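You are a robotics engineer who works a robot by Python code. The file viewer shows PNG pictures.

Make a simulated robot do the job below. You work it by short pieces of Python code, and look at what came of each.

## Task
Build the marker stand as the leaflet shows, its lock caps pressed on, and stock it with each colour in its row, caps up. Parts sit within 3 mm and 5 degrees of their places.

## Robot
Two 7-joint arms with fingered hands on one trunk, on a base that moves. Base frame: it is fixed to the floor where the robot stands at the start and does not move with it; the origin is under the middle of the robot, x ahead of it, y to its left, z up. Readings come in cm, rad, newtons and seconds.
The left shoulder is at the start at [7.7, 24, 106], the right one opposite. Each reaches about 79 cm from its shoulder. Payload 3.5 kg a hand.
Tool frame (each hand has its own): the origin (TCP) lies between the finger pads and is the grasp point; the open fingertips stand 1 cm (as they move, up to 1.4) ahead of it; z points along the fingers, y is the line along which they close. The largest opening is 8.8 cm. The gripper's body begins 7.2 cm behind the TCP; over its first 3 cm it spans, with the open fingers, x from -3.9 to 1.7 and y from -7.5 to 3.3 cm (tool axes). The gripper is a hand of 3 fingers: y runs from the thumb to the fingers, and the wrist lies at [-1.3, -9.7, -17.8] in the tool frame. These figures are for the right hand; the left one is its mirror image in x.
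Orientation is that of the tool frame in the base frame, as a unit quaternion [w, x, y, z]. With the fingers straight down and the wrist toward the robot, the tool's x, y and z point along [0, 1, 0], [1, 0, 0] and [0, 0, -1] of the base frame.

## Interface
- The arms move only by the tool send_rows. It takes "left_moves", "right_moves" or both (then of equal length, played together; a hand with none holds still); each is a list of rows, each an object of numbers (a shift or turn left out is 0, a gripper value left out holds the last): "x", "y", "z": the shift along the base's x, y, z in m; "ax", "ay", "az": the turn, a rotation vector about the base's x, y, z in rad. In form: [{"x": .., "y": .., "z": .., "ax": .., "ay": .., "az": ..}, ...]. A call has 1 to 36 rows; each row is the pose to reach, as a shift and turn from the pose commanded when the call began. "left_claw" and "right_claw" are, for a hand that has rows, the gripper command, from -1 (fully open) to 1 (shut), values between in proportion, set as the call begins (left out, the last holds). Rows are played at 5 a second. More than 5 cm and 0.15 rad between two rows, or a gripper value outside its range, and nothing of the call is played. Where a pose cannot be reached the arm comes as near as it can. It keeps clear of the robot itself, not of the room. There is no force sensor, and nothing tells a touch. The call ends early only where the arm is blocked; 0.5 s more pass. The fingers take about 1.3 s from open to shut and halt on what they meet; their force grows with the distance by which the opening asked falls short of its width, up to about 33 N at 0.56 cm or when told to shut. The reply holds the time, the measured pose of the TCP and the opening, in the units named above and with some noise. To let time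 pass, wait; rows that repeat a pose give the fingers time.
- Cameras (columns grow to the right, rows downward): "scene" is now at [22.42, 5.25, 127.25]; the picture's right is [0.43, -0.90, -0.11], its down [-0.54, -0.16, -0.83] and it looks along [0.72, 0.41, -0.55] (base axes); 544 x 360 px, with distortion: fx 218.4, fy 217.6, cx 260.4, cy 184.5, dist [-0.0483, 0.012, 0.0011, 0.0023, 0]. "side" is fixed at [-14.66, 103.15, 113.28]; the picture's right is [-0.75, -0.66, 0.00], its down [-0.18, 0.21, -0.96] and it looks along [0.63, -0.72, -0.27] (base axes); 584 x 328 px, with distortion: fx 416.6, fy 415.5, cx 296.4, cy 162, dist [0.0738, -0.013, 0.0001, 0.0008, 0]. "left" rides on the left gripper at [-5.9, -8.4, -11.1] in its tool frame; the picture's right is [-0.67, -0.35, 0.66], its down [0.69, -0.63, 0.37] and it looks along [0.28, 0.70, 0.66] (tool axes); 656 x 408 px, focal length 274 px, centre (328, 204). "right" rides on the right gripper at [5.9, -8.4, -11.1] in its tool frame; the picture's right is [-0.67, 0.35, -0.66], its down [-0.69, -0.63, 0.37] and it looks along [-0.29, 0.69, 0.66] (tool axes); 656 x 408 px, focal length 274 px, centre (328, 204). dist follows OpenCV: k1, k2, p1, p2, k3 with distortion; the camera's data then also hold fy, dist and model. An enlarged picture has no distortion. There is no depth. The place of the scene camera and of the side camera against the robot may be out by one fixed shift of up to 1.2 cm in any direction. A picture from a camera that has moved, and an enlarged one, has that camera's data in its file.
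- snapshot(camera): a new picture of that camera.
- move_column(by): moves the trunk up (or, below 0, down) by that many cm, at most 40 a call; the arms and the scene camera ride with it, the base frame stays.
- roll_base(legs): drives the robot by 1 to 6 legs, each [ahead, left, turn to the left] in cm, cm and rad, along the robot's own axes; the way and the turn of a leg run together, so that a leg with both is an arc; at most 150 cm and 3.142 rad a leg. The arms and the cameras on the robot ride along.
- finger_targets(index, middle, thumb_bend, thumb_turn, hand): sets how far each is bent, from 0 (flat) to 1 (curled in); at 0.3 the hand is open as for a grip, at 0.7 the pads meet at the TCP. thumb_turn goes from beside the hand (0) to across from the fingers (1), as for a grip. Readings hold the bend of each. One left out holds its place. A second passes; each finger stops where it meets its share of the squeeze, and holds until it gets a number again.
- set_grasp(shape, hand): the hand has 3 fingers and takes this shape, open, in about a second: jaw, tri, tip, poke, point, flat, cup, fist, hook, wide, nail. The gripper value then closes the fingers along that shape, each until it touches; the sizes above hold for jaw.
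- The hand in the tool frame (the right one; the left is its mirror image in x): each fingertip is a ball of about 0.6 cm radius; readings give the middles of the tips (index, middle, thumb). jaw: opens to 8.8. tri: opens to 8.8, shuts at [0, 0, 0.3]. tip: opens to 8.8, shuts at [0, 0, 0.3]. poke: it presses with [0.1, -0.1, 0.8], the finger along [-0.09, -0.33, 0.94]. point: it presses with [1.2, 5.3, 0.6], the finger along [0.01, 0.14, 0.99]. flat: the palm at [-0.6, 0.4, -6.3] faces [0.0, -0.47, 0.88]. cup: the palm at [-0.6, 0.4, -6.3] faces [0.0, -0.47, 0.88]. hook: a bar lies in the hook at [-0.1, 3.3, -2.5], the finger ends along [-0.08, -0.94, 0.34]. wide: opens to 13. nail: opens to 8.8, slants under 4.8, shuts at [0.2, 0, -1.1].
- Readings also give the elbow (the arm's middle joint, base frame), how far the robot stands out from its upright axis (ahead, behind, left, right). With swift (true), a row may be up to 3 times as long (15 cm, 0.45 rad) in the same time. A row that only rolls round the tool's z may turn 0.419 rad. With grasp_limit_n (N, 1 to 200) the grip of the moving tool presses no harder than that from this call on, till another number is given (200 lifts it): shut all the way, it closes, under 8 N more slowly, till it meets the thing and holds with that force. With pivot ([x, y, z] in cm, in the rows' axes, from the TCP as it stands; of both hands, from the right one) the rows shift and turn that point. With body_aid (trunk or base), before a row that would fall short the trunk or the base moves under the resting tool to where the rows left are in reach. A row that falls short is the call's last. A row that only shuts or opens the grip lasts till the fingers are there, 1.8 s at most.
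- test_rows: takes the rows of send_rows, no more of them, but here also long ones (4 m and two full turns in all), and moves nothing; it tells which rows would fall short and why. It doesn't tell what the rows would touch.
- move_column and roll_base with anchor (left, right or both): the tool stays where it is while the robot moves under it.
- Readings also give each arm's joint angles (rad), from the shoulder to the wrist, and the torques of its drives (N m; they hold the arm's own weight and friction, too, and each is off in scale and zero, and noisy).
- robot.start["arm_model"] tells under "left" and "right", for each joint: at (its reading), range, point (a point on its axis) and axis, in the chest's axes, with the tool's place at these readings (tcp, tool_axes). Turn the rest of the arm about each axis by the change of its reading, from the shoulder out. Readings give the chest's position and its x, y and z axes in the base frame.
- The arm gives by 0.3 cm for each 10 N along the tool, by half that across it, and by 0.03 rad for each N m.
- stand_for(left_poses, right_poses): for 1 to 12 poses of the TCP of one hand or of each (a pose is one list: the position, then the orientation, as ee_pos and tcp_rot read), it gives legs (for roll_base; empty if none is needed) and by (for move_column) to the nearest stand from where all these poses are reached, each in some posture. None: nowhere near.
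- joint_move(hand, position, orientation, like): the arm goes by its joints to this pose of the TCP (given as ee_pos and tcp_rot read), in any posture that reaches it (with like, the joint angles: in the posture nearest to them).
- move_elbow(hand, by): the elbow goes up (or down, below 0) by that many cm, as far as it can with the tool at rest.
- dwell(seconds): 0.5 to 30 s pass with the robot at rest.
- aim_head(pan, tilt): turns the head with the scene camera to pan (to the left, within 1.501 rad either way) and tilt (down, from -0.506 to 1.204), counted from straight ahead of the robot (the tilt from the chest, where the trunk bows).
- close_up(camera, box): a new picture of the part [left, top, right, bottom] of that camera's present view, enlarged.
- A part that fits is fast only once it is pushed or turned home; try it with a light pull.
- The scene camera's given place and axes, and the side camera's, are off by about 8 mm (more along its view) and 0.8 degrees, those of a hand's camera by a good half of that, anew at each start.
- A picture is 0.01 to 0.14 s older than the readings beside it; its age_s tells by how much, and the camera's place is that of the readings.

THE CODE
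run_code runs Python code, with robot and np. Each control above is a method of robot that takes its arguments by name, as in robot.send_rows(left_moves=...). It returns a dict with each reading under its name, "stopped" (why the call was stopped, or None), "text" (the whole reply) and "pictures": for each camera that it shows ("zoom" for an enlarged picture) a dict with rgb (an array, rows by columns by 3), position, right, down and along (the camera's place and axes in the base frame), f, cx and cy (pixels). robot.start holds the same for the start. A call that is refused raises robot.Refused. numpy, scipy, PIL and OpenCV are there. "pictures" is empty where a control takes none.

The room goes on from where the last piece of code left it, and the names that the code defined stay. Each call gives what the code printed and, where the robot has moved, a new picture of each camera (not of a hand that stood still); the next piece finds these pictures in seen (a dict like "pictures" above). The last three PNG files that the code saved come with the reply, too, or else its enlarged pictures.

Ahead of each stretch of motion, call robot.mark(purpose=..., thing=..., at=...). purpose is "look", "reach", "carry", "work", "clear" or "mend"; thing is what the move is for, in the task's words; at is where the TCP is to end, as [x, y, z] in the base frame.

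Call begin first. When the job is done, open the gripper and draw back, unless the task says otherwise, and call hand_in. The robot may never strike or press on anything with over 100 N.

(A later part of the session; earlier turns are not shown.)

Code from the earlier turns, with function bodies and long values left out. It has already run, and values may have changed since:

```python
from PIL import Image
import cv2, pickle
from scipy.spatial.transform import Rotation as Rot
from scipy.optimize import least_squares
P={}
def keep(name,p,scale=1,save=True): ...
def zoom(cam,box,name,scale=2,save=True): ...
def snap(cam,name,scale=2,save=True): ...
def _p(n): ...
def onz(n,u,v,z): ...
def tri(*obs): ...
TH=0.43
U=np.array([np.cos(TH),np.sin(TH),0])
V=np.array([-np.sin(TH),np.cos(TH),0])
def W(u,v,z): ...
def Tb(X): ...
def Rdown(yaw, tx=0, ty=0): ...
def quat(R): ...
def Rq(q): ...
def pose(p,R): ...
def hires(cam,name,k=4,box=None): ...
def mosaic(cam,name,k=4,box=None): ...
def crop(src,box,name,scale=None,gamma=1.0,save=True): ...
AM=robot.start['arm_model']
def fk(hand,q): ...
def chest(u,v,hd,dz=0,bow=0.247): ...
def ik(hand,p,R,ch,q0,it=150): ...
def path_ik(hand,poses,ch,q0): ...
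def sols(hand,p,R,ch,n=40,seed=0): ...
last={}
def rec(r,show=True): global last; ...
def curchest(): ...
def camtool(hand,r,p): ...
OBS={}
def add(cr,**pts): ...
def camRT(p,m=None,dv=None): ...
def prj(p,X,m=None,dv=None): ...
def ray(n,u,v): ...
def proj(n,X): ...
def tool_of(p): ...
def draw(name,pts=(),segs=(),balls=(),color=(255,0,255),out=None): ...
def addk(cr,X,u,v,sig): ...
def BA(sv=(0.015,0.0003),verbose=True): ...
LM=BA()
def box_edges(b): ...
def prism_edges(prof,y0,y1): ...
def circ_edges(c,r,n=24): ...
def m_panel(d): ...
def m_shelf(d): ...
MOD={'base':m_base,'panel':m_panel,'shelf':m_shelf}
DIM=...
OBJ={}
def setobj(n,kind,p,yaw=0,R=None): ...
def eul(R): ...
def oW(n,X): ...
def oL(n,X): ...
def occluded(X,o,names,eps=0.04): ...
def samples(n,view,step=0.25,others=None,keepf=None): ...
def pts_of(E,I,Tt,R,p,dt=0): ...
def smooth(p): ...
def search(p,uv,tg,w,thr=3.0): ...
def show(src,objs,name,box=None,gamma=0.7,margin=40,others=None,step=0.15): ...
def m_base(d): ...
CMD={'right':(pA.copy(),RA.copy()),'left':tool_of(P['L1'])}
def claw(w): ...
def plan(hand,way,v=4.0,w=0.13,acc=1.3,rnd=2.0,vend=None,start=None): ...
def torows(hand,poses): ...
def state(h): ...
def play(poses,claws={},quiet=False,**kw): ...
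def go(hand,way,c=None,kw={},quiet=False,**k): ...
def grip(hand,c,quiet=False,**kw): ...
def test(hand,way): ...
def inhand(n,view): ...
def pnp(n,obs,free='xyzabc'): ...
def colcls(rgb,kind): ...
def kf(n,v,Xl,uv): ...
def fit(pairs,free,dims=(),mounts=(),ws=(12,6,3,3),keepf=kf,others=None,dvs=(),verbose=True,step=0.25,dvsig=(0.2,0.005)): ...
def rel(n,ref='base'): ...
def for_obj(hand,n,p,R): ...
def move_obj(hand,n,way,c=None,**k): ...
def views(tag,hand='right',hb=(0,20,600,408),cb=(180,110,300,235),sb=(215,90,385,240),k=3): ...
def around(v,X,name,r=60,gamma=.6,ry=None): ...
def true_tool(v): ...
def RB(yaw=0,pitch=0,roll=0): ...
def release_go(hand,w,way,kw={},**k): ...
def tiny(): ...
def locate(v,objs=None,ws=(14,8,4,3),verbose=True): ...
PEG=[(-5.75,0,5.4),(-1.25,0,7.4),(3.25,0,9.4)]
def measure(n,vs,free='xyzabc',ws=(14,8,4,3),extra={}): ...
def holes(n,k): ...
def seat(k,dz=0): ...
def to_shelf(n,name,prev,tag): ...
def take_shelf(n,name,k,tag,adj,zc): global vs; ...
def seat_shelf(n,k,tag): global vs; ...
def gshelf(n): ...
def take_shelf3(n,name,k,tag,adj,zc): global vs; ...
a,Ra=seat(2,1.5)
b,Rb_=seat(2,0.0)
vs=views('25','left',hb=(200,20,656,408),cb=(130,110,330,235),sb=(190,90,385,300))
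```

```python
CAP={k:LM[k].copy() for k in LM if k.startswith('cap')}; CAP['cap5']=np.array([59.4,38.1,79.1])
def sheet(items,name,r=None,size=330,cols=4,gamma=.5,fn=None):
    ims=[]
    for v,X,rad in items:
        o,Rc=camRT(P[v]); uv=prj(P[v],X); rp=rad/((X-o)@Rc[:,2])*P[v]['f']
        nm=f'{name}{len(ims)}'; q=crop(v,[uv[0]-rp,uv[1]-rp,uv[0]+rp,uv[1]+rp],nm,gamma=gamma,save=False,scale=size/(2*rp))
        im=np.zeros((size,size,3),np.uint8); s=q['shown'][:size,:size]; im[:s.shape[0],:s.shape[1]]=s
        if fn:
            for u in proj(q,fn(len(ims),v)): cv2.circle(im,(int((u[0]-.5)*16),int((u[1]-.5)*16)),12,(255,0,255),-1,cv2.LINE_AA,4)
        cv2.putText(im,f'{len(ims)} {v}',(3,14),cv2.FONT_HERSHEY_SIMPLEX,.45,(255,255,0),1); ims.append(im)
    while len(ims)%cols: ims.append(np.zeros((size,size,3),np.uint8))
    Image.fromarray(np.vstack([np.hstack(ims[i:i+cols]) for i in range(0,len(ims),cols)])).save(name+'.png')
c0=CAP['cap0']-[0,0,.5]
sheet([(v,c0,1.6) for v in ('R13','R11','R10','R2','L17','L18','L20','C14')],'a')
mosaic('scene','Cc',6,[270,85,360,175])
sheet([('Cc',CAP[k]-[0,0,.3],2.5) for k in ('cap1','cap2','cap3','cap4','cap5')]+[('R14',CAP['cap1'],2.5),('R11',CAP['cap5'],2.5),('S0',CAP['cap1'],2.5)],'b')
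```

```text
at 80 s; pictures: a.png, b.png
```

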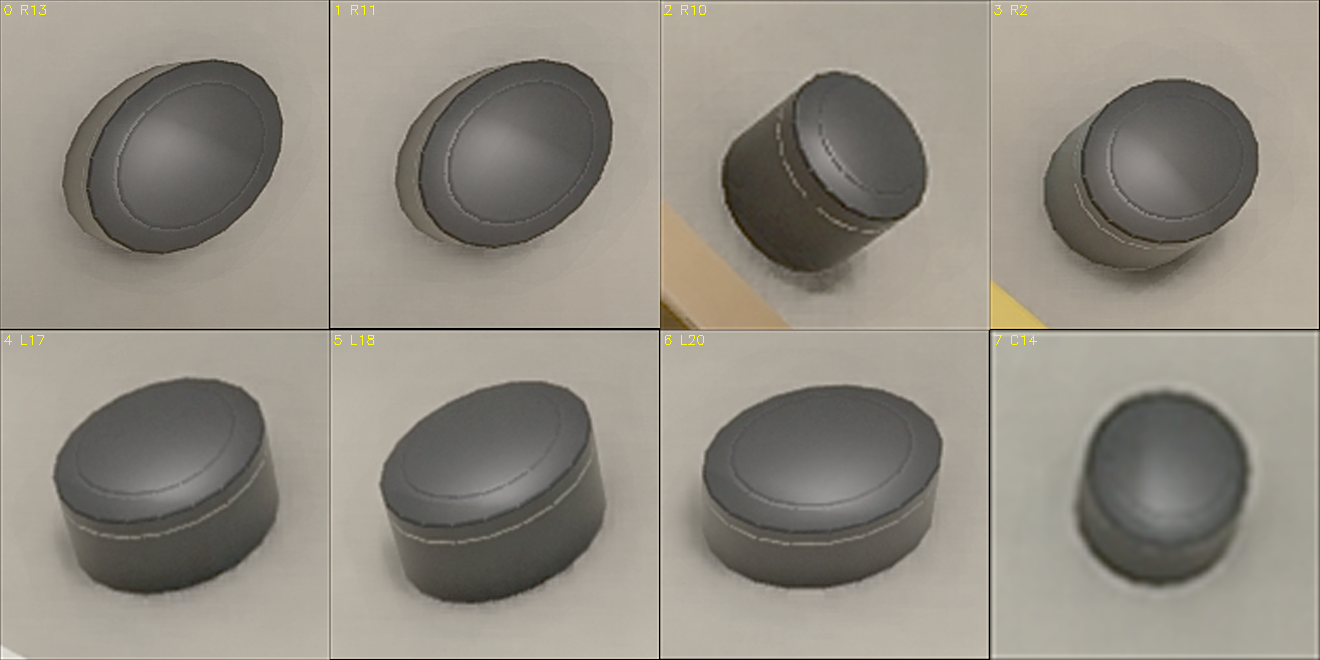

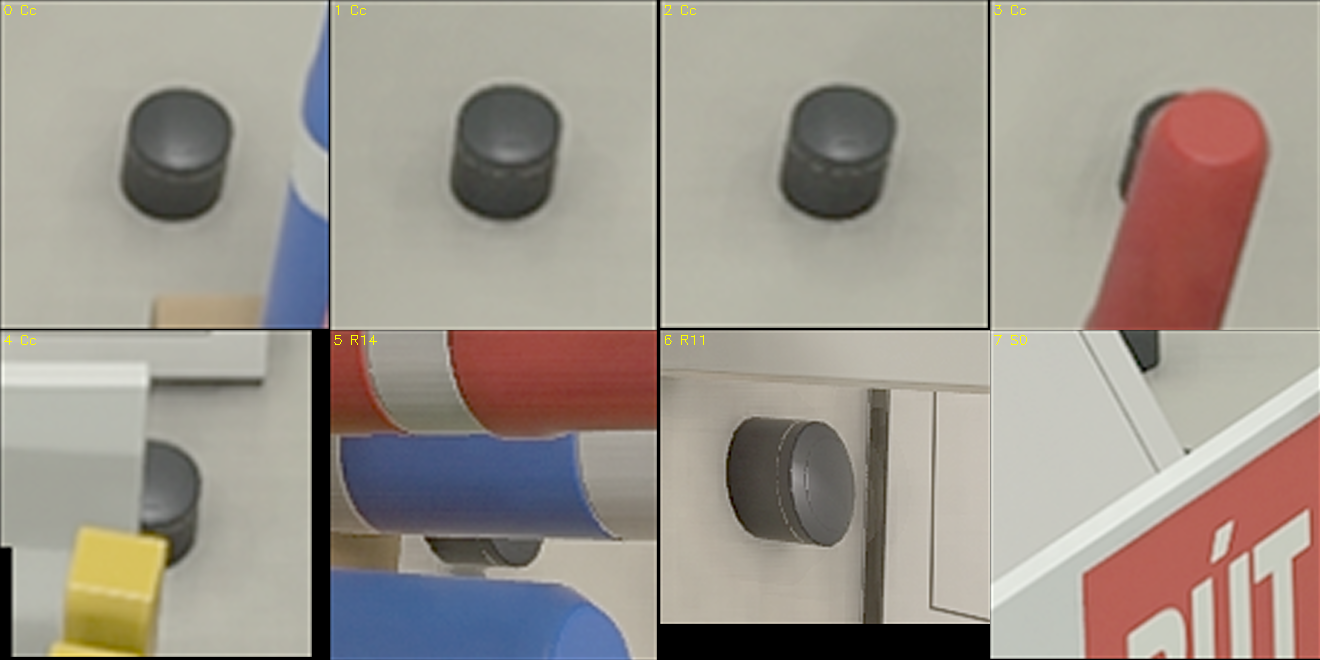

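```python
from scipy.spatial import ConvexHull
REV={'cap':dict(r=.75,h1=1.15,r2=.57,h=1.3)}
RP={'cap':lambda d:[(d['r'],0),(d['r'],d['h1']),(d['r2'],d['h'])]}
RO={}
def setrev(n,kind,p,ax=(0,0,1)): RO[n]=dict(kind=kind,p=np.array(p,float),ax=np.array(ax,float)/np.linalg.norm(ax))
def rings(kind,d,p,ax,n=48):
    a=np.cross(ax,[0,1,0.]); a/=np.linalg.norm(a); b=np.cross(ax,a); t=np.linspace(0,2*np.pi,n,endpoint=False)
    return np.concatenate([p+z*ax+r*(np.outer(np.cos(t),a)+np.outer(np.sin(t),b)) for r,z in RP[kind](d)])
def sil(n,v,step=3.0):
    o=RO[n]; X=rings(o['kind'],REV[o['kind']],o['p'],o['ax']); uv=prj(P[v],X); h=ConvexHull(uv).vertices
    seg=np.linalg.norm(uv[np.roll(h,-1)]-uv[h],axis=1); cum=np.r_[0,np.cumsum(seg)]; s=np.arange(0,cum[-1],max(step,cum[-1]/240))
    k=np.searchsorted(cum,s,'right')-1; t=(s-cum[k])/seg[k]; i,j=h[k],np.roll(h,-1)[k]
    return i,j,t,uv[i]*(1-t[:,None])+uv[j]*t[:,None],(uv[j]-uv[i])/seg[k][:,None],X[i]*(1-t[:,None])+X[j]*t[:,None]
def px(p,uv):
    H,Wd=p['rgb'].shape[:2]; return p['rgb'][np.clip(uv[:,1],0,H-1).astype(int),np.clip(uv[:,0],0,Wd-1).astype(int)].astype(float)
def gate_cap(n,p,m,out,X):
    a=px(p,m-out*3); b=px(p,m+out*3.5); return (a.max(1)<95)&(a.max(1)-a.min(1)<22)&(b.max(1)>a.max(1)*1.5+22)
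GATE={'cap':gate_cap}
def rfit(n,views,free='xy',dims=(),ws=(14,8,4,3),verbose=True,sig=None):
    o=RO[n]; kind=o['kind']; p_init=o['p'].copy(); ax_init=o['ax'].copy()
    for w in ws:
        data=[]
        for v in views:
            p=P[v]; i,j,t,uv,tg,X=sil(n,v); H,Wd=p['rgb'].shape[:2]
            m,nr,ok=search(p,uv,tg,w); out=nr*np.sign(((uv-uv.mean(0))*nr).sum(1))[:,None]
            ok&=(uv[:,0]>8)&(uv[:,0]<Wd-8)&(uv[:,1]>8)&(uv[:,1]<H-8)&GATE[kind](n,p,m,out,X)
            data.append((v,i[ok],j[ok],t[ok],m[ok],nr[ok]))
        def st(x):
            d=dict(REV[kind]); dp=np.zeros(6)
            for c,xi in zip(free,x): dp['xyzab'.index(c)]=xi
            for c,xi in zip(dims,x[len(free):]): d[c]+=xi
            return d,o['p']+dp[:3],Rot.from_rotvec(dp[3:]*.1).apply(o['ax'])
        c=max(1,w/4)
        def f(x,parts=False):
            d,p_,ax=st(x); X=rings(kind,d,p_,ax); r=[((prj(P[v],X[i]*(1-t[:,None])+X[j]*t[:,None])-m)*nr).sum(1) for v,i,j,t,m,nr in data]
            if parts: return r
            r=np.concatenate(r); e=[x*2]
            if sig: e+=[(p_-p_init)/sig[0],(ax-ax_init)/sig[1]]
            return np.concatenate([np.sign(r)*c*np.sqrt(np.log1p((r/c)**2))]+e)
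        s=least_squares(f,np.zeros(len(free)+len(dims)),max_nfev=25); rr=f(s.x,True)
        REV[kind],o['p'],o['ax']=st(s.x)
    if verbose: print(n,o['p'],'tilt',np.degrees(o['ax'][:2]),' '.join(f'{d[0]}:{len(r)},{np.median(np.abs(r)):.2f}' for d,r in zip(data,rr) if len(r)),{k:round(float(x),3) for k,x in REV[kind].items()} if dims else '')
    return sum(len(r) for r in rr)
TZ=77.98
for v in ('R13','R11','R7','R8','R3','R5'): 
    P[v]['dv']=np.zeros(6)
fit([('base',v) for v in ('R13','R11')]+[('A',v) for v in ('R13','R11')],{},dvs=['R13','R11'],ws=(10,6,3),others=['base','A','B'],dvsig=(.1,.0015))
for k in CAP: setrev(k,'cap',[CAP[k][0],CAP[k][1],TZ])
setrev('cap0','cap',[39.28,25.15,TZ])
vv=['R12','R10','R2','L17','L18','L20','C14','R1','R0','L0','R14']
rfit('cap0',vv,'xyz',('r','h1','h'),ws=(14,8,5,3,3))
sheet([(v,RO['cap0']['p']+[0,0,.6],1.6) for v in vv[:8]],'a',fn=lambda i,v:sil('cap0',v)[5])
```

```text
base/R13:524,0.44 base/R11:441,0.37 A/R13:228,0.61 A/R11:212,0.82
R13 dv [ 0.09 -0.06 -0.  ] [ 0.04  0.12 -0.11]; R11 dv [ 0.08 -0.12  0.05] [ 0.04 -0.01 -0.06]; 
cap0 [39.22 25.12 77.94] tilt [0. 0.] R12:91,1.05 R10:59,0.67 R2:74,0.53 L17:89,0.89 L18:100,0.92 L20:97,0.86 C14:38,0.46 R1:63,0.43 R0:77,1.18 L0:72,0.57 R14:50,0.27 {'r': 0.788, 'h1': 1.202, 'r2': 0.57, 'h': 1.3}
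at 80 s; pictures: a.png
```

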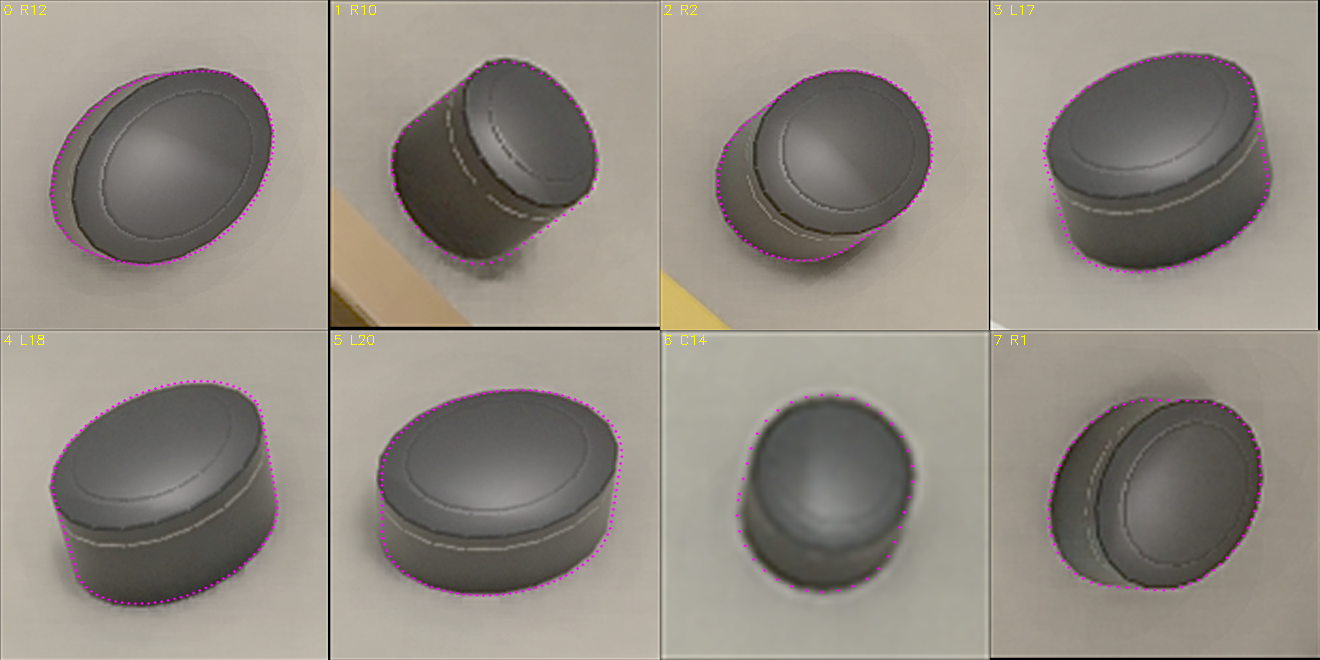

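```python
TZ=77.95; REV['cap'].update(r=.79,h1=1.2,h=1.3)
for k in ('cap1','cap2','cap3','cap4','cap5'):
    vv=[v for v in ('R1','L0','C2','R0') if (v,k) in OBS]
    X=np.mean([onz(v,*OBS[v,k],TZ+1.3) for v in vv],0); setrev(k,'cap',[X[0],X[1],TZ])
    if k=='cap5': vv+=['R11','C14']
    rfit(k,vv,'xy',ws=(8,5,3)); print('   table frame',Tb(RO[k]['p']))
crop('C2',[0,0,3000,3000],'t',save=False); crop('S0',[0,0,3000,3000],'t2',save=False); crop('R1',[1150,550,2200,1500],'t3',save=False)
mosaic('side','Sl',3,[15,65,260,265]); crop('Sl',[0,0,2000,2000],'a',gamma=.8)
crop('R0',[150,0,700,200],'b',gamma=.7)
crop('C14',[560,170,1150,360],'c',gamma=.9)
print('leaflet BR',Tb(tri(('t',637,462),('t3',485,316))[0]))
```

```text
cap1 [67.94 34.97 77.95] tilt [0. 0.] R1:46,0.29 L0:43,0.39 C2:28,0.25 
   table frame [76.33  3.47 77.95]
cap2 [74.2  38.39 77.95] tilt [0. 0.] R1:44,0.38 L0:39,0.43 C2:32,0.34 
   table frame [83.45  3.96 77.95]
cap3 [80.25 34.2  77.95] tilt [0. 0.] R1:42,0.35 L0:37,0.44 C2:32,0.28 
   table frame [87.2  -2.37 77.95]
cap4 [75.92 29.27 77.95] tilt [0. 0.] R1:44,0.26 R0:39,0.36 
   table frame [81.21 -5.04 77.95]
cap5 [59.35 38.06 77.95] tilt [0. 0.] R0:65,0.29 R11:54,2.11 C14:15,0.16 
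   table frame [69.81  9.86 77.95]
leaflet BR [72.46  8.08 78.33]
at 80 s; pictures: a.png, b.png, c.png
```

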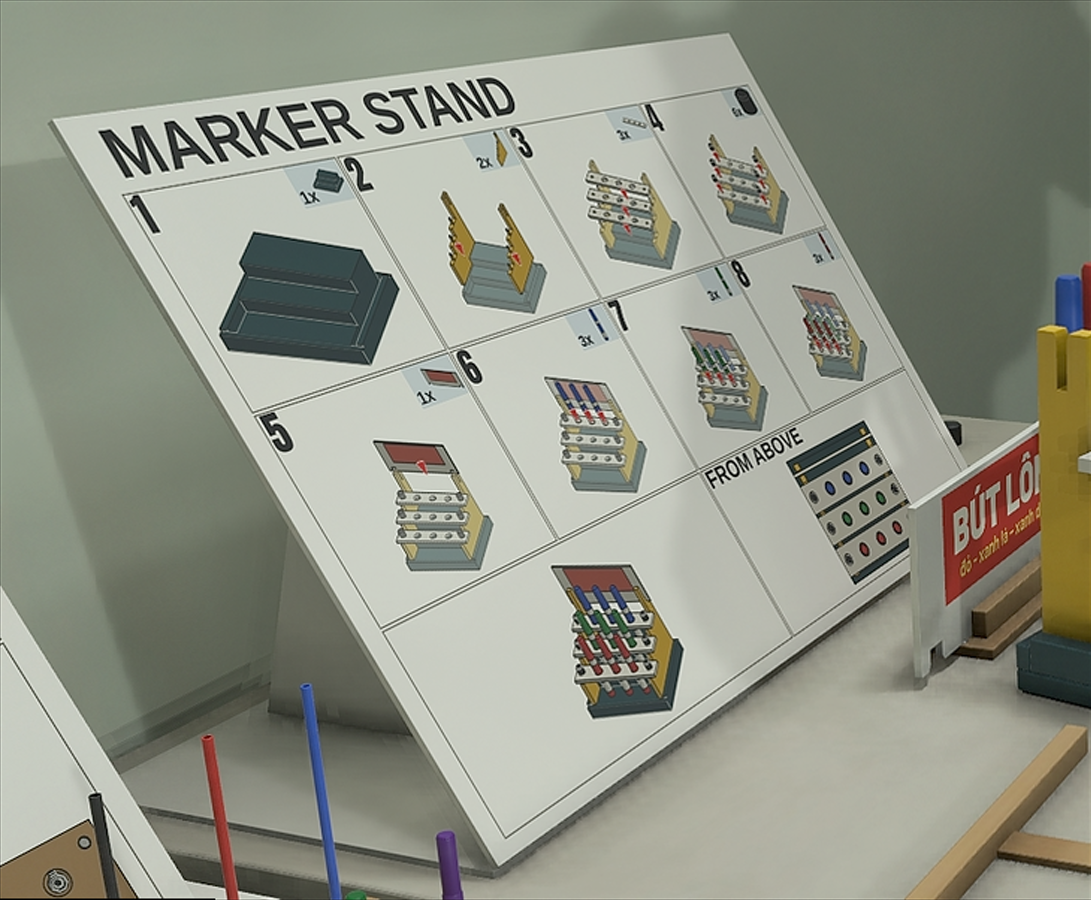

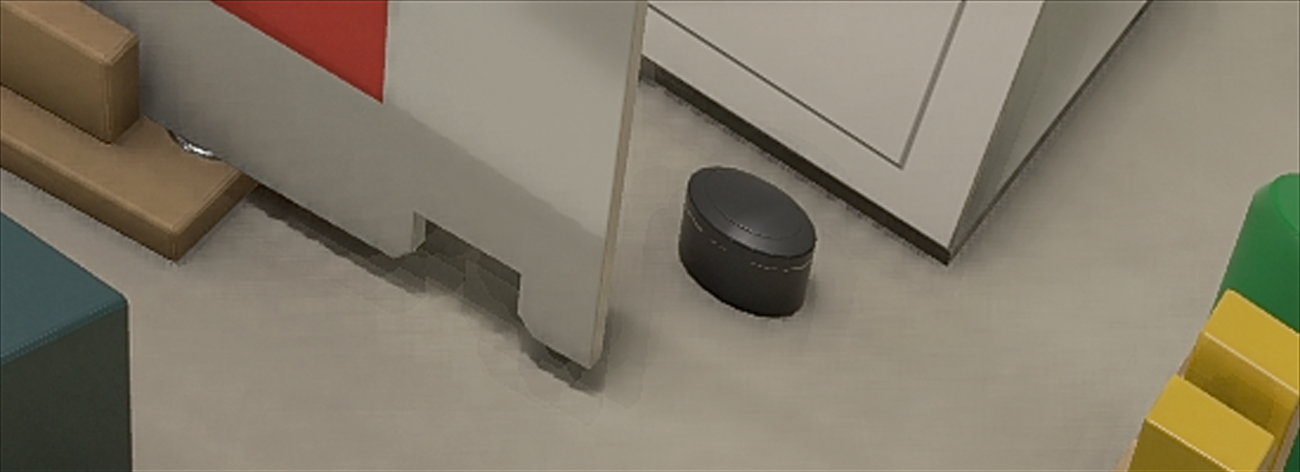

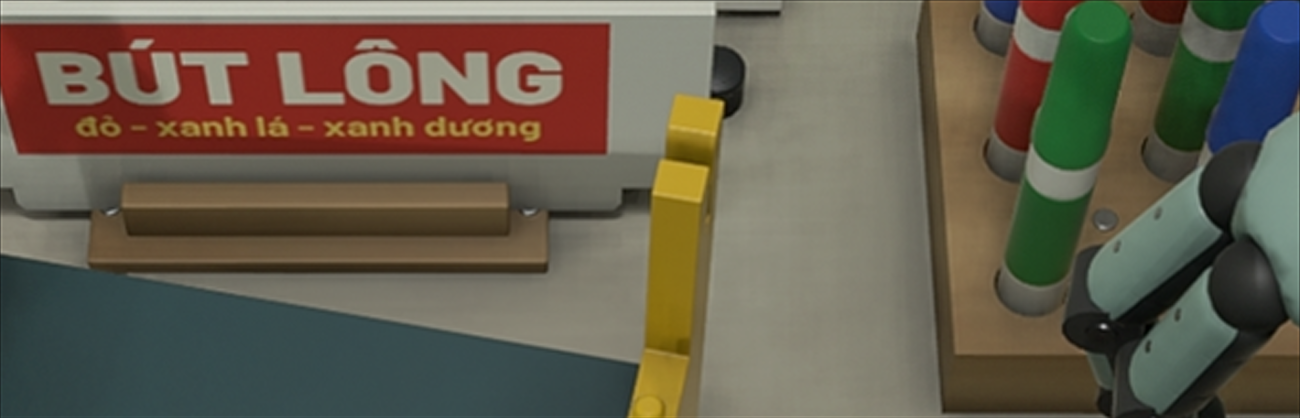

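```python
for nm,o in [('leaf TR',[('t',658,54),('a',728,33)]),('leaf TL',[('t',66,54),('a',54,119)]),('leaf BL',[('t',169,459),('a',501,865)]),
             ('sign TL',[('t',360,462),('t2',296,322)]),('sign TR',[('t',618,462),('t2',451,221),('t3',473,356)])]:
    X,e=tri(*o); print(nm,Tb(X),e)
print('sign BR',Tb(onz('b',592,368,78.4)),'notch',[Tb(onz('b',u,v,78.4)) for u,v in [(533,338),(397,258)]])
print('block',Tb(onz('t',688,586,TZ)),Tb(onz('t',686,567,80.1)),Tb(onz('t3',574,371,80.1)),Tb(onz('t3',394,627,TZ)),Tb(onz('t3',431,619,80.1)))
print('rack',[Tb(onz('t',u,v,78.35)) for u,v in [(698,638),(707,782)]],[Tb(onz('t',u,v,79.6)) for u,v in [(709,653),(716,752)]])
print('table',[Tb(onz('t',u,v,TZ)) for u,v in [(821,297),(921,858),(44,853),(700,297)]])
print('markers',{k:Tb(LM[k]) for k in LM if k[0]=='m'})
print('posts',[Tb(oW(n,[x,0,15])) for n in 'AB' for x in (5.5,8)])
mosaic('scene','Ccol',3,[150,240,370,330]); crop('Ccol',[0,0,900,400],'d',gamma=.6)
q=robot.snapshot(camera='side')['pictures']['side']; q['cam']='side'
zoom('side',[400,90,584,190],'e',2); P['e']['cam']='side'
```

```text
leaf TR [ 87.31   7.9  104.46] [0.04 0.04]
leaf TL [ 87.72  49.78 104.51] [0.03 0.03]
leaf BL [72.79 49.86 78.52] [0.02 0.02]
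sign TL [65.72 30.28 86.57] [0.11 0.11]
sign TR [65.75 10.3  86.39] [0.16 0.18 0.02]
sign BR [65.88 10.36 78.4 ] notch [array([65.82, 11.05, 78.4 ]), array([65.87, 12.65, 78.4 ])]
block [59.88  4.26 77.95] [60.36  4.65 80.1 ] [72.16  4.04 80.1 ] [59.89  4.33 77.95] [60.1   4.06 80.1 ]
rack [array([54.79,  3.83, 78.35]), array([42.81,  3.98, 78.35])] [array([52.82,  3.28, 79.6 ]), array([44.68,  3.36, 79.6 ])]
table [array([ 93.65, -11.16,  77.95]), array([ 37.35, -10.83,  77.95]), array([37.53, 51.8 , 77.95]), array([93.72,  0.93, 77.95])]
markers {'mB1': array([69.61,  2.46, 91.02]), 'mB2': array([61.64, -1.52, 91.  ]), 'mB3': array([65.52, -5.45, 91.06]), 'mG1': array([61.57,  2.54, 91.08]), 'mG2': array([65.57, -1.5 , 91.08]), 'mG3': array([69.57, -5.49, 91.02]), 'mR1': array([65.6 ,  2.51, 91.05]), 'mR2': array([69.59, -1.49, 91.06]), 'mR3': array([61.57, -5.47, 91.02])}
posts [array([58.13, 28.47, 94.42]), array([60.58, 27.96, 94.43]), array([54.72, 11.82, 94.39]), array([57.17, 11.31, 94.4 ])]
at 80 s; pictures: d.png, e.png
```

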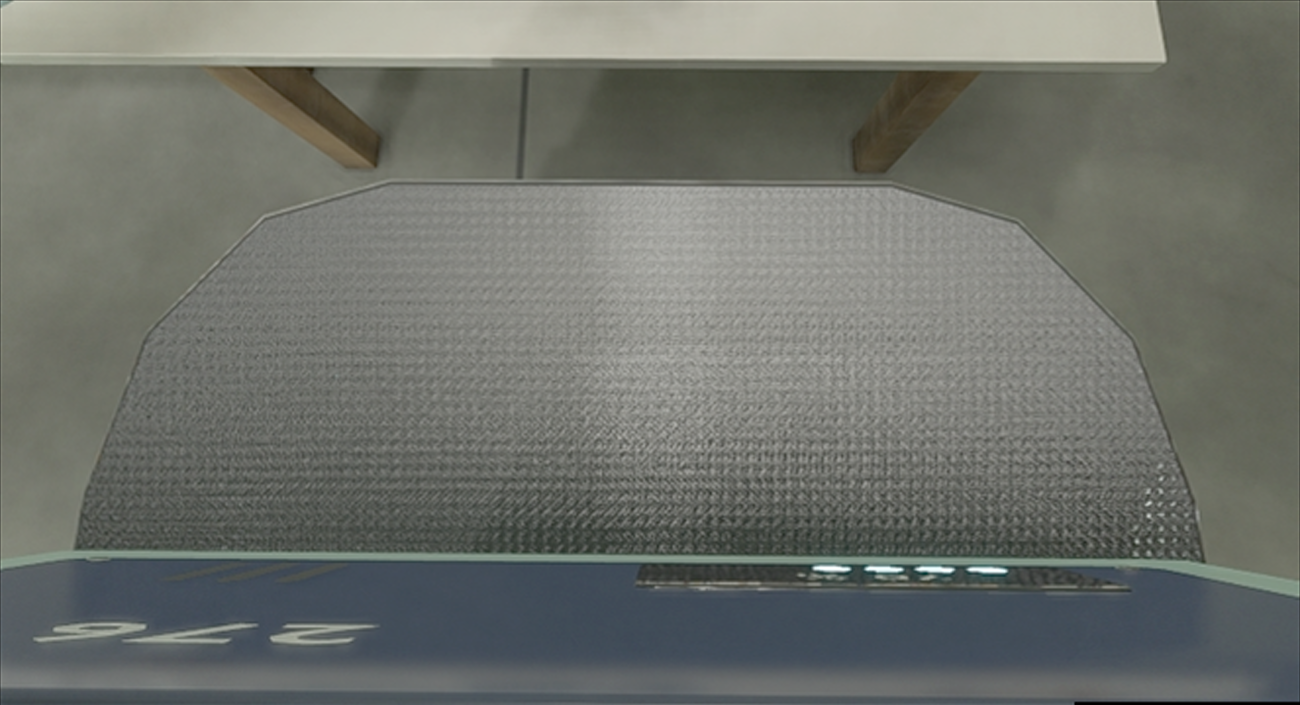

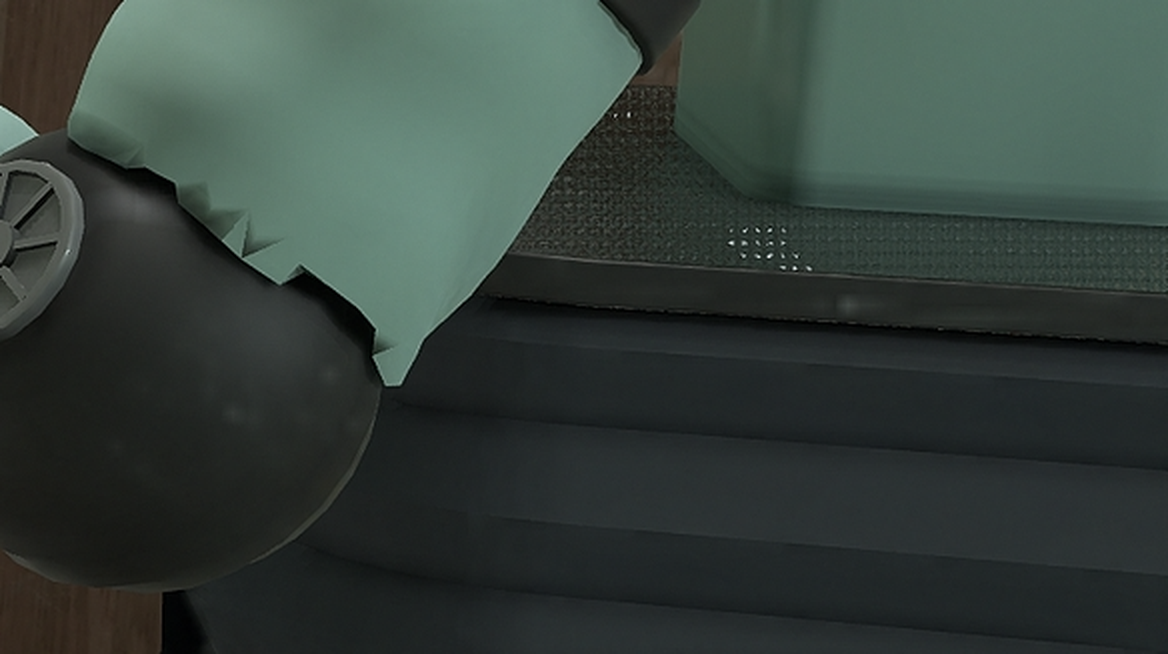

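```python
for z in (95,97): print(z,[Tb(onz('d',u,v,z))[:2]-[11.54,15.04] for u,v in [(388,180),(890,181),(1020,221),(1137,340),(1200,540)]])
def caps2sph(C,st=0.6):
    S=[]
    for a,b,r in C:
        a=np.array(a,float);b=np.array(b,float); n=max(1,int(np.ceil(np.linalg.norm(b-a)/(st*max(r,.6))))+1)
        for t in np.linspace(0,1,n): S.append(np.r_[a+(b-a)*t,r])
    return np.array(S)
def hand_sph(hand,w):
    y=w/2+.6; e=(w-4.7)
    iP=(0.7,3.63+.22*e,-3.24); iD=(0.55,3.41+.42*e,-1.06); mP=(-1.4,4.3+.22*e,-3.3); mD=(-1.05,3.7+.42*e,-1.0); tI=(0,-3.66-.4*e,-1.63); tM=(0.1,-3.4-.2*e,-4.5)
    C=[((.5,y,.3),iD,.6),(iD,iP,.72),(iP,(.9,1.5,-6.5),.75),((-.9,y,.3),mD,.6),(mD,mP,.72),(mP,(-1.4,1.9,-6.9),.75),((0,-y,.3),tI,.62),(tI,tM,.8),((.2,-3.2,-5.6),(.2,-3.2,-8),1.4)]
    for x in (0.4,-1.1,-2.5): C.append(((x,0.6,-8),(x,-4.5,-11.2),1.45))
    wr=np.array([-1.3,-9.7,-17.8]); ax=np.array([0,.605,.796]); e1=np.array([1,0,0]); e2=np.cross(ax,e1)
    for a in np.arange(10)*2*np.pi/10:
        d=np.cos(a)*e1+np.sin(a)*e2; C.append((wr+ax*7.2+d*2.3,wr+ax*4.5+d*3.0,1.0))
    C+=[((6.25,-9.2,-11.9),(6.25,-9.2,-11.9),1.9),((2,-7.5,-14),(6,-9.2,-12.5),.8),((3,-9,-15),(6,-10,-14.5),.5)]
    S=caps2sph(C)
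    if hand=='left': S[:,0]*=-1
    return S
def arm_sph(hand,q,ch):
    c,Rc=ch; x,R,pts,axs=fk(hand,q); Pw=pts@Rc.T+c; A=axs@Rc.T
    sh=Pw[1]; el=Pw[3]; wr=Pw[5]
    return caps2sph([(sh,el,5.2),(el,el,5.6),(el,wr,4.2),(wr-A[5]*3.2,wr+A[5]*3.2,4.0)])
def sd_box(X,lo,hi):
    d=np.maximum(np.array(lo)-X,X-np.array(hi)); return np.linalg.norm(np.maximum(d,0),axis=1)+np.minimum(d.max(1),0)
def sd_cyl(X,c,r,z0,z1):
    d=np.stack([np.linalg.norm(X[:,:2]-c[:2],axis=1)-r,np.maximum(z0-X[:,2],X[:,2]-z1)],1); return np.linalg.norm(np.maximum(d,0),axis=1)+np.minimum(d.max(1),0)
MK={k:W(*[(61.57,65.57,69.58)[int(np.argmin(np.abs(np.array([61.57,65.57,69.58])-Tb(LM[k])[0])))],Tb(LM[k])[1],91.05]) for k in LM if k[0]=='m'}
ENV=dict(sign=True,caps=['cap0','cap1','cap2','cap3','cap4','cap5'],markers=dict(MK),signup=False)
def env_d(X,skip=()):
    Tt=Tb(X); D={}
    D['wall']=95.5-Tt[:,0]
    D['block']=sd_box(Tt,(60,-7.3,77),(72.2,4.3,80.2)); D['rack']=np.minimum(sd_box(Tt,(42.8,-7,77),(54.8,4,78.4)),sd_box(Tt,(44.7,-6.3,77),(52.8,3.4,79.7)))
    for k,c in ENV['markers'].items(): D[k]=sd_cyl(X,c,.85,c[2]-13,c[2])
    if ENV['sign']: D['sign']=sd_box(Tt,(65.6,10.3,77),(66.1,30.3,86.5))
    if ENV['signup']: D['sign']=sd_box(oL('base',X),(6.5,-10,13),(7,10,21.2))
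    D['holder']=sd_box(Tt,(64,14.5,77),(67.7,26,79.7))
    a=np.radians(60.2); L=np.stack([(Tt[:,0]-72.6)*np.cos(a)+(Tt[:,2]-78.4)*np.sin(a),Tt[:,1],-(Tt[:,0]-72.6)*np.sin(a)+(Tt[:,2]-78.4)*np.cos(a)],1)
    D['leaflet']=np.minimum(sd_box(L,(-.3,8,-.4),(30.1,50,0)),sd_box(Tt,(72.7,8,77),(92,50,78.3)))
    for n in OBJ:
        if OBJ[n]['kind'] in('base','panel','shelf'):
            Xl=oL(n,X); D[n]=np.min([sd_box(Xl,b[0::2],b[1::2]) for b in MOD[OBJ[n]['kind']](DIM[OBJ[n]['kind']])[1]],0)
    for k in ENV['caps']: D[k]=sd_cyl(X,RO[k]['p'],.8,RO[k]['p'][2],RO[k]['p'][2]+1.3)
    return {k:v for k,v in D.items() if k not in skip}
def clear(S,skip=(),top=1):
    D=env_d(S[:,:3],skip); r=sorted((float(round((d-S[:,3]).min(),2)),k) for k,d in D.items()); return r[:top] if top>1 else r[0]
def hand_at(hand,p,R,w): S=hand_sph(hand,w); return np.c_[S[:,:3]@R.T+p,S[:,3]]
for k in ENV['caps']:
    for hand in ('right','left'):
        out=[]
        for ya in range(-120,181,15):
            R=Rdown(24.65+ya); g=RO[k]['p']+[0,0,1.0]; S=hand_at(hand,g,R,2.6); wr=g+R@np.array([-1.3 if hand=='right' else 1.3,-9.7,-17.8])
            c=clear(np.r_[S,[np.r_[wr,4.5]]],[k])
            if c[0]>0.1: out.append(f'{ya}:{c[0]}{c[1]}')
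        print(k,Tb(RO[k]['p'])[:2],hand,' '.join(out))
tiny()
```

```text
95 [array([17.21,  9.11]), array([17.23, -8.68]), array([ 15.91, -13.09]), array([ 12.17, -16.5 ]), array([  6.49, -17.48])]
97 [array([16.9 ,  8.66]), array([16.93, -8.34]), array([ 15.67, -12.55]), array([ 12.08, -15.81]), array([  6.66, -16.75])]
cap0 [46.12  6.49] right -15:0.55rack 0:1.0rack 15:1.39rack 30:0.93rack 45:0.55rack 60:0.25rack 120:0.25rack 135:0.55rack 150:0.93rack 165:1.39rack
cap0 [46.12  6.49] left -45:0.22rack -30:0.53rack -15:0.93rack 0:1.4rack 15:1.39rack 30:0.93rack 45:0.55rack 60:0.25rack 120:0.25rack 135:0.55rack 150:0.93rack
cap1 [76.33  3.47] right -60:0.34leaflet -45:0.43mB1 105:0.53leaflet 150:0.65leaflet 165:0.71block
cap1 [76.33  3.47] left -60:0.2leaflet -45:0.29mR1 105:0.63leaflet 120:0.69leaflet 135:0.6block 150:0.24block 165:0.22block 180:0.38block
cap2 [83.45  3.96] right -15:1.03leaflet 0:2.1mB1 15:2.49leaflet 30:0.86mB1 45:0.25mB1 60:1.15mR2 75:1.43leaflet 90:1.33leaflet 105:1.21leaflet 120:1.22leaflet
cap2 [83.45  3.96] left -120:0.22leaflet 15:1.02leaflet 30:1.65leaflet 45:1.36leaflet 60:1.22leaflet 75:1.21leaflet 90:1.33leaflet 105:1.43leaflet 120:0.14wall
cap3 [87.2  -2.37] right -45:0.96leaflet 0:2.48leaflet 15:2.48cap4 30:2.45cap4 45:2.72cap4 60:3.22cap4 75:3.86cap4 90:2.5wall
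cap3 [87.2  -2.37] left -30:0.92leaflet -15:3.34cap4 0:2.8cap4 15:2.48cap4 30:2.45cap4 45:2.72cap4 60:3.22cap4 75:2.74wall 90:0.15wall
cap4 [81.21 -5.04] right -75:1.84leaflet -60:0.61leaflet -45:0.28leaflet -30:0.84mR2 -15:0.43mG3 60:1.93mG3 75:2.8cap3 90:3.48cap3 105:4.25cap3 120:3.81wall 135:2.01wall 150:0.74wall
cap4 [81.21 -5.04] left -15:0.65mG3 0:0.71mG3 15:0.34mG3 30:1.01mG3 45:2.49mG3 60:2.88cap3 75:3.37cap3 90:3.99cap3 105:3.97wall 120:2.38wall 135:1.47wall 150:1.3wall 165:0.76wall
cap5 [69.81  9.86] right -75:0.31sign -60:0.55sign -45:0.19sign
cap5 [69.81  9.86] left -120:1.14leaflet -105:1.5block -90:1.21leaflet -75:0.78leaflet -60:0.44leaflet
at 80 s; pictures: z.png
```

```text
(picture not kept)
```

```python
print('feet',[Tb(onz('d',u,v,0)) for u,v in [(858,172),(885,172),(350,168),(378,168)]])
def chest(u,v,hd,dz):
    bow=0.2474-0.01126*dz; Rz=Rot.from_euler('z',hd).as_matrix(); Ry=Rot.from_euler('y',bow).as_matrix()
    return W(u,v,0)+Rz@(np.array([-2.83,0,77.6+dz])+Ry@np.array([0,0,30.])), Rz@Ry
print(chest(11.54,15.04,.429,18)[0],last['chest position'])
def family(hand,p,R,ch,seeds=None):
    # solutions along the elbow swivel, q6<0 branch
    seeds=seeds or [[0.6,0.6,-0.5,1.6,1.6,-1.5,0.0],[1.3,0.6,-0.7,1.0,1.0,-1.3,0.8]]
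    rg=np.array(AM[hand]['range']); out=[]
    for s in seeds:
        q,e,el=ik(hand,p,R,ch,s,80)
        if e<3e-3: break
    else: return out
    out.append(q)
    for sg in (1,-1):
        qq=q.copy(); prev=None
        for i in range(14):
            x,Rx,pts,axs=fk(hand,qq); J=np.vstack([np.cross(axs,x-pts).T/30,axs.T]); n=np.linalg.svd(J)[2][-1]
            n=n*(sg*np.sign(n[2]) if prev is None else np.sign(n@prev)); prev=n
            q2,e,el=ik(hand,p,R,ch,qq+0.25*n,25)
            if e>3e-3 or np.abs(q2-qq).max()<.03: break
            qq=q2; out.append(qq)
    return out
def best(hand,p,R,ch):
    rg=np.array(AM[hand]['range']); b=None
    for q in family(hand,p,R,ch):
        m=min((q-rg[:,0]).min(),(rg[:,1]-q).min()); S=arm_sph(hand,q,ch); c=clear(S); ct=(sd_box(Tb(S[:,:3]),(37.3,-11,74),(94,52,77.95))-S[:,3]).min()
        sc=min(m*8,c[0],ct)
        if b is None or sc>b[0]: b=(sc,m,c,q,ch[1]@fk(hand,q)[2][3]+ch[0])
    return b
def pegtop(pn,k): return oW(pn,np.array(PEG[k])+[0,0,.62])
T_=[('right','cap1',105),('right','cap2',10),('right','cap3',15),('right','cap4',60),('left','cap5',-95),('right',('B',0),78),('right',('B',2),78),('right',('A',0),78),('right',('A',1),78),('left',('A',2),-102),('left',('A',0),-102)]
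for ur,vr,hd,dz in [(17.5,15,0,2),(17.5,6,0,2),(17.5,8,0,7),(16,10,0.2,7)]:
    ch=chest(ur,vr,TH+hd,dz); print('stand',ur,vr,hd,dz)
    for hand,k,ya in T_:
        p=(RO[k]['p'] if isinstance(k,str) else pegtop(*k))+[0,0,1.1]; b=best(hand,p,Rdown(24.65+ya),ch)
        print('  ',hand,k,None if b is None else f'margin {b[1]:.2f} clear {b[2]} q {b[3]} elbow {Tb(b[4]).round()}')
```

```text
feet [array([44.18, -6.41,  0.  ]), array([44.19, -9.37,  0.  ]), array([44.42, 49.53,  0.  ]), array([44.43, 46.43,  0.  ])]
[  2.87  17.86 125.57] [2.96, 17.7, 125.5]
stand 17.5 15 0 2
   right cap1 margin 0.50 clear (3.74, 'mG3') q [ 1.34  0.66 -1.02  0.99  2.37 -1.58 -0.92] elbow [ 55. -18. 100.]
   right cap2 margin 0.29 clear (1.61, 'mB1') q [ 1.99  0.61 -2.28  1.34  1.34 -0.47  1.56] elbow [ 57. -12. 116.]
   right cap3 margin 1.11 clear (3.6, 'mG3') q [ 1.37  0.77 -1.17  1.14  1.33 -0.97  0.78] elbow [ 54. -21. 102.]
   right cap4 margin 0.92 clear (7.4, 'mG3') q [ 1.17  0.85 -0.86  1.17  1.94 -1.18 -0.38] elbow [ 51. -25.  99.]
   left cap5 margin 0.46 clear (2.73, 'leaflet') q [ 1.7   0.55 -1.68  1.31  2.4  -0.78 -0.7 ] elbow [ 57.  42. 108.]
   right ('B', 0) None
   right ('B', 2) margin 0.16 clear (2.21, 'rack') q [ 0.79  0.25 -0.36  2.36  2.02 -2.56  0.99] elbow [ 45. -12.  85.]
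   right ('A', 0) margin 0.47 clear (9.81, 'B') q [ 2.47  0.23 -1.99  2.04  0.74 -0.4   1.89] elbow [ 50.   3. 126.]
   right ('A', 1) margin 0.54 clear (9.55, 'B') q [ 2.41  0.34 -1.98  1.97  1.09 -0.32  1.4 ] elbow [ 52.  -1. 126.]
   left ('A', 2) margin 0.35 clear (11.12, 'A') q [ 0.77  0.65 -0.16  2.16  2.44 -2.36  0.29] elbow [44. 54. 89.]
   left ('A', 0) margin 0.04 clear (9.89, 'A') q [ 0.45  0.62 -0.07  2.47  2.43 -2.41  0.34] elbow [36. 55. 85.]
stand 17.5 6 0 2
   right cap1 margin 0.57 clear (4.18, 'mG3') q [ 1.42  0.46 -1.06  0.88  2.29 -1.5  -0.86] elbow [ 56. -21. 100.]
   right cap2 margin 0.25 clear (1.6, 'mB1') q [ 2.03  0.35 -2.32  1.17  1.57 -0.51  1.54] elbow [ 57. -13. 115.]
   right cap3 margin 0.94 clear (3.41, 'mG3') q [ 1.37  0.53 -1.06  1.05  1.18 -1.11  0.91] elbow [ 55. -23. 100.]
   right cap4 margin 0.97 clear (7.25, 'mG3') q [ 1.34  0.76 -1.12  1.19  1.89 -1.   -0.22] elbow [ 54. -30. 101.]
   left cap5 margin 0.46 clear (2.8, 'leaflet') q [ 1.62  0.8  -1.63  1.47  2.4  -0.83 -0.79] elbow [ 55.  40. 108.]
   right ('B', 0) margin 0.16 clear (6.02, 'rack') q [ 0.88  0.15 -0.91  2.35  1.45 -2.21  1.09] elbow [ 46. -17.  85.]
   right ('B', 2) margin 0.34 clear (4.67, 'rack') q [ 0.91  0.06 -0.55  2.18  1.72 -2.44  0.95] elbow [ 46. -15.  86.]
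   right ('A', 0) margin 0.49 clear (9.83, 'B') q [ 2.03  0.09 -1.57  1.69  1.37 -0.87  1.17] elbow [ 55.  -5. 114.]
   right ('A', 1) margin 0.57 clear (10.01, 'B') q [ 2.05  0.17 -1.58  1.64  1.52 -0.81  0.96] elbow [ 55.  -7. 115.]
   left ('A', 2) margin 0.38 clear (11.01, 'A') q [ 0.69  1.29 -0.3   2.11  2.48 -1.71 -0.4 ] elbow [ 38.  57. 102.]
   left ('A', 0) margin 0.14 clear (10.31, 'A') q [ 0.16  1.4  -0.    2.38  2.37 -1.52 -0.56] elbow [ 29.  59. 103.]
stand 17.5 8 0 7
   right cap1 margin 0.46 clear (4.34, 'mG3') q [ 1.36  0.3  -1.05  0.5   2.33 -1.53 -1.13] elbow [ 54. -15. 104.]
   right cap2 margin 0.65 clear (1.74, 'mB1') q [ 1.12  0.25 -0.72  0.98  0.77 -1.23  0.96] elbow [ 51. -16.  98.]
   right cap3 margin 0.75 clear (3.79, 'mG3') q [ 1.28  0.42 -1.06  0.78  1.16 -0.91  0.68] elbow [ 53. -19. 103.]
   right cap4 margin 0.90 clear (7.48, 'mG3') q [ 1.17  0.6  -0.95  0.93  1.85 -1.05 -0.45] elbow [ 51. -25. 102.]
   left cap5 margin 0.38 clear (2.99, 'leaflet') q [ 1.5   0.61 -1.67  1.24  2.48 -0.8  -0.95] elbow [ 55.  38. 110.]
   right ('B', 0) margin 0.22 clear (10.05, 'B') q [ 0.22 -0.18 -0.71  2.29  1.18 -2.41  0.46] elbow [27. -9. 84.]
   right ('B', 2) margin 0.38 clear (6.47, 'rack') q [ 0.65  0.05 -0.52  2.14  1.52 -2.31  0.63] elbow [ 40. -14.  88.]
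   right ('A', 0) margin 0.49 clear (9.33, 'B') q [ 1.69  0.09 -1.54  1.68  1.22 -0.97  1.08] elbow [ 54.  -6. 111.]
   right ('A', 1) margin 0.57 clear (9.69, 'B') q [ 1.73  0.17 -1.52  1.63  1.36 -0.9   0.9 ] elbow [ 55.  -7. 113.]
   left ('A', 2) margin 0.48 clear (11.02, 'A') q [ 0.54  0.81 -0.14  2.03  2.35 -2.17 -0.15] elbow [38. 52. 95.]
   left ('A', 0) margin 0.22 clear (9.95, 'A') q [ 0.18  0.76  0.02  2.29  2.3  -2.22 -0.18] elbow [28. 52. 92.]
stand 16 10 0.2 7
   right cap1 margin 0.58 clear (4.5, 'mG3') q [ 1.14  0.71 -0.96  0.94  2.28 -1.45 -0.99] elbow [ 55. -19. 103.]
   right cap2 margin 1.02 clear (1.61, 'mB1') q [ 0.98  0.62 -0.76  1.27  0.89 -1.27  1.13] elbow [ 53. -19.  98.]
   right cap3 margin 1.06 clear (3.56, 'mG3') q [ 1.07  0.77 -0.91  1.1   1.12 -0.98  0.81] elbow [ 54. -21. 102.]
   right cap4 margin 1.01 clear (7.42, 'mG3') q [ 0.94  0.91 -0.8   1.16  1.85 -1.03 -0.4 ] elbow [ 52. -26. 102.]
   left cap5 margin 0.37 clear (2.69, 'A') q [ 1.49  0.11 -1.45  0.61  2.5  -1.18 -1.02] elbow [ 48.  33. 106.]
   right ('B', 0) margin 0.06 clear (9.98, 'B') q [-0.01 -0.33 -0.48  2.45  1.15 -2.6   0.31] elbow [22. -2. 86.]
   right ('B', 2) margin 0.20 clear (4.01, 'rack') q [ 0.51  0.15 -0.3   2.31  1.66 -2.48  0.73] elbow [ 40. -12.  86.]
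   right ('A', 0) margin 0.61 clear (10.08, 'B') q [ 2.08  0.27 -1.96  1.91  0.88 -0.61  1.7 ] elbow [ 55.   2. 124.]
   right ('A', 1) margin 0.65 clear (5.85, 'mR3') q [ 1.22  0.34 -1.09  1.86  1.26 -1.45  0.89] elbow [ 55.  -8. 101.]
   left ('A', 2) margin 0.60 clear (11.01, 'A') q [ 0.92  0.73 -0.56  1.8   2.26 -1.94 -0.33] elbow [37. 54. 99.]
   left ('A', 0) margin 0.41 clear (9.9, 'A') q [ 0.5   0.55 -0.25  2.1   2.29 -2.37 -0.08] elbow [28. 51. 90.]
at 80 s; pictures: none, as the robot has not moved
```

```python
c,Rc=CMD['left']; park=W(52,45,100); RparkL=Rdown(24.65-95)
robot.mark(purpose='clear',thing='third shelf',at=park.tolist())
grip('left',claw(4.8),quiet=True)
go('left',[(c+[0,0,5],Rc),(oW('base',[0,2,20]),Rc),(park,RparkL)],v=4,w=0.14,acc=1.0)
def gcap(k,R,hand='right',h=0.85):
    return RO[k]['p']+[0,0,h+0.3]-R@np.array([-0.17 if hand=='right' else .17,-0.05,0])
Rc0=Rdown(24.65+18); g=gcap('cap0',Rc0)
robot.mark(purpose='reach',thing='lock cap',at=g.tolist())
go('right',[(g+[0,0,8],Rc0),(g+[0,0,3],Rc0)],claw(2.7),v=3,w=0.14,acc=1.0)
mosaic('right','R26',3,[0,20,480,408]); t,R=locate('R26')
rfit('cap0',['R26'],'xy'); print('cap in tool',R.T@(RO['cap0']['p']-t))
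vs=views('26','left',hb=(200,20,656,408),cb=(130,110,330,235),sb=(190,90,385,300))
measure('s3',vs+['R26'],ws=(10,5,3,3),extra={m:'xyzabc' for m in ('A','B','s1','s2')})
show('R26',['base','B','s1'],'a',box=[0,0,1500,1200])
```

```text
left t=86.0 tcp [28.52 62.5  99.89] cmd [ 28.51  62.58 100.  ] rot err [-0.07 -0.25  0.16] grip 4.77 tips [[-0.55, 3.02, 0.31], [0.89, 3.01, 0.43], [-0.05, -3.01, 0.31]] q [ 0.45  0.98 -0.21  1.72  2.34 -1.97 -0.52] elbow [ 26.9   62.64 111.48]
right t=88.7 tcp [39.29 25.13 82.04] cmd [39.14 25.28 82.09] rot err [-0.01  0.26  0.17] grip 2.65 tips [[0.46, 1.92, 0.4], [-0.96, 1.83, 0.33], [-0.02, -1.94, 0.28]] q [ 0.16  0.47 -0.81  2.02  0.43 -1.44  1.09] elbow [ 19.49 -20.35  98.01]
base/R26:131,0.69 B/R26:79,0.66 s1/R26:46,0.38 s2/R26:42,0.45 s3/R26:49,0.26
R26 dv [-0.06  0.14  0.05] [-0.01 -0.08 -0.14]; 
true-cmd [ 0.   -0.03 -0.07] [-0.22  0.07  0.04]
cap0 [39.24 25.17 77.94] tilt [0. 0.] R26:46,0.16 
cap in tool [-0.11  0.03  4.08]
base/L26:306,0.33 base/C26:210,0.31 base/S26:274,0.77 base/R26:128,0.63 A/L26:112,0.42 A/C26:142,0.54 A/S26:140,0.44 B/L26:138,0.42 B/C26:149,0.41 B/S26:129,0.48 B/R26:76,0.19 s1/L26:266,0.44 s1/C26:263,0.25 s1/S26:246,0.10 s1/R26:47,0.37 s2/L26:266,0.40 s2/C26:265,0.25 s2/S26:257,0.09 s2/R26:41,0.18 s3/L26:199,0.30 s3/C26:266,0.16 s3/S26:261,0.10 s3/R26:49,0.16
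s3 [40.69 41.34 89.43] yaw,pitch,roll [12.57 -0.13  0.07]
A [35.66 48.84 79.41] yaw,pitch,roll [12.85 -0.19 -0.29]
B [39.49 32.31 79.38] yaw,pitch,roll [13.05 -0.13  0.  ]
s1 [32.02 39.31 85.43] yaw,pitch,roll [13.09 -0.14  0.07]
s2 [36.35 40.34 87.43] yaw,pitch,roll [12.67 -0.18  0.06]
L26 dv [ 0.12 -0.1   0.05] [ 0.05  0.04 -0.04]; C26 dv [0.12 0.08 0.03] [-0.04  0.12 -0.02]; R26 dv [-0.05  0.13  0.04] [ 0.04 -0.05 -0.11]; 
s3 (array([ 3.27,  0.01, 11.45]), array([-0.45, -0.13,  0.07]))
at 89 s; pictures: scene, right, left, side, a.png
```

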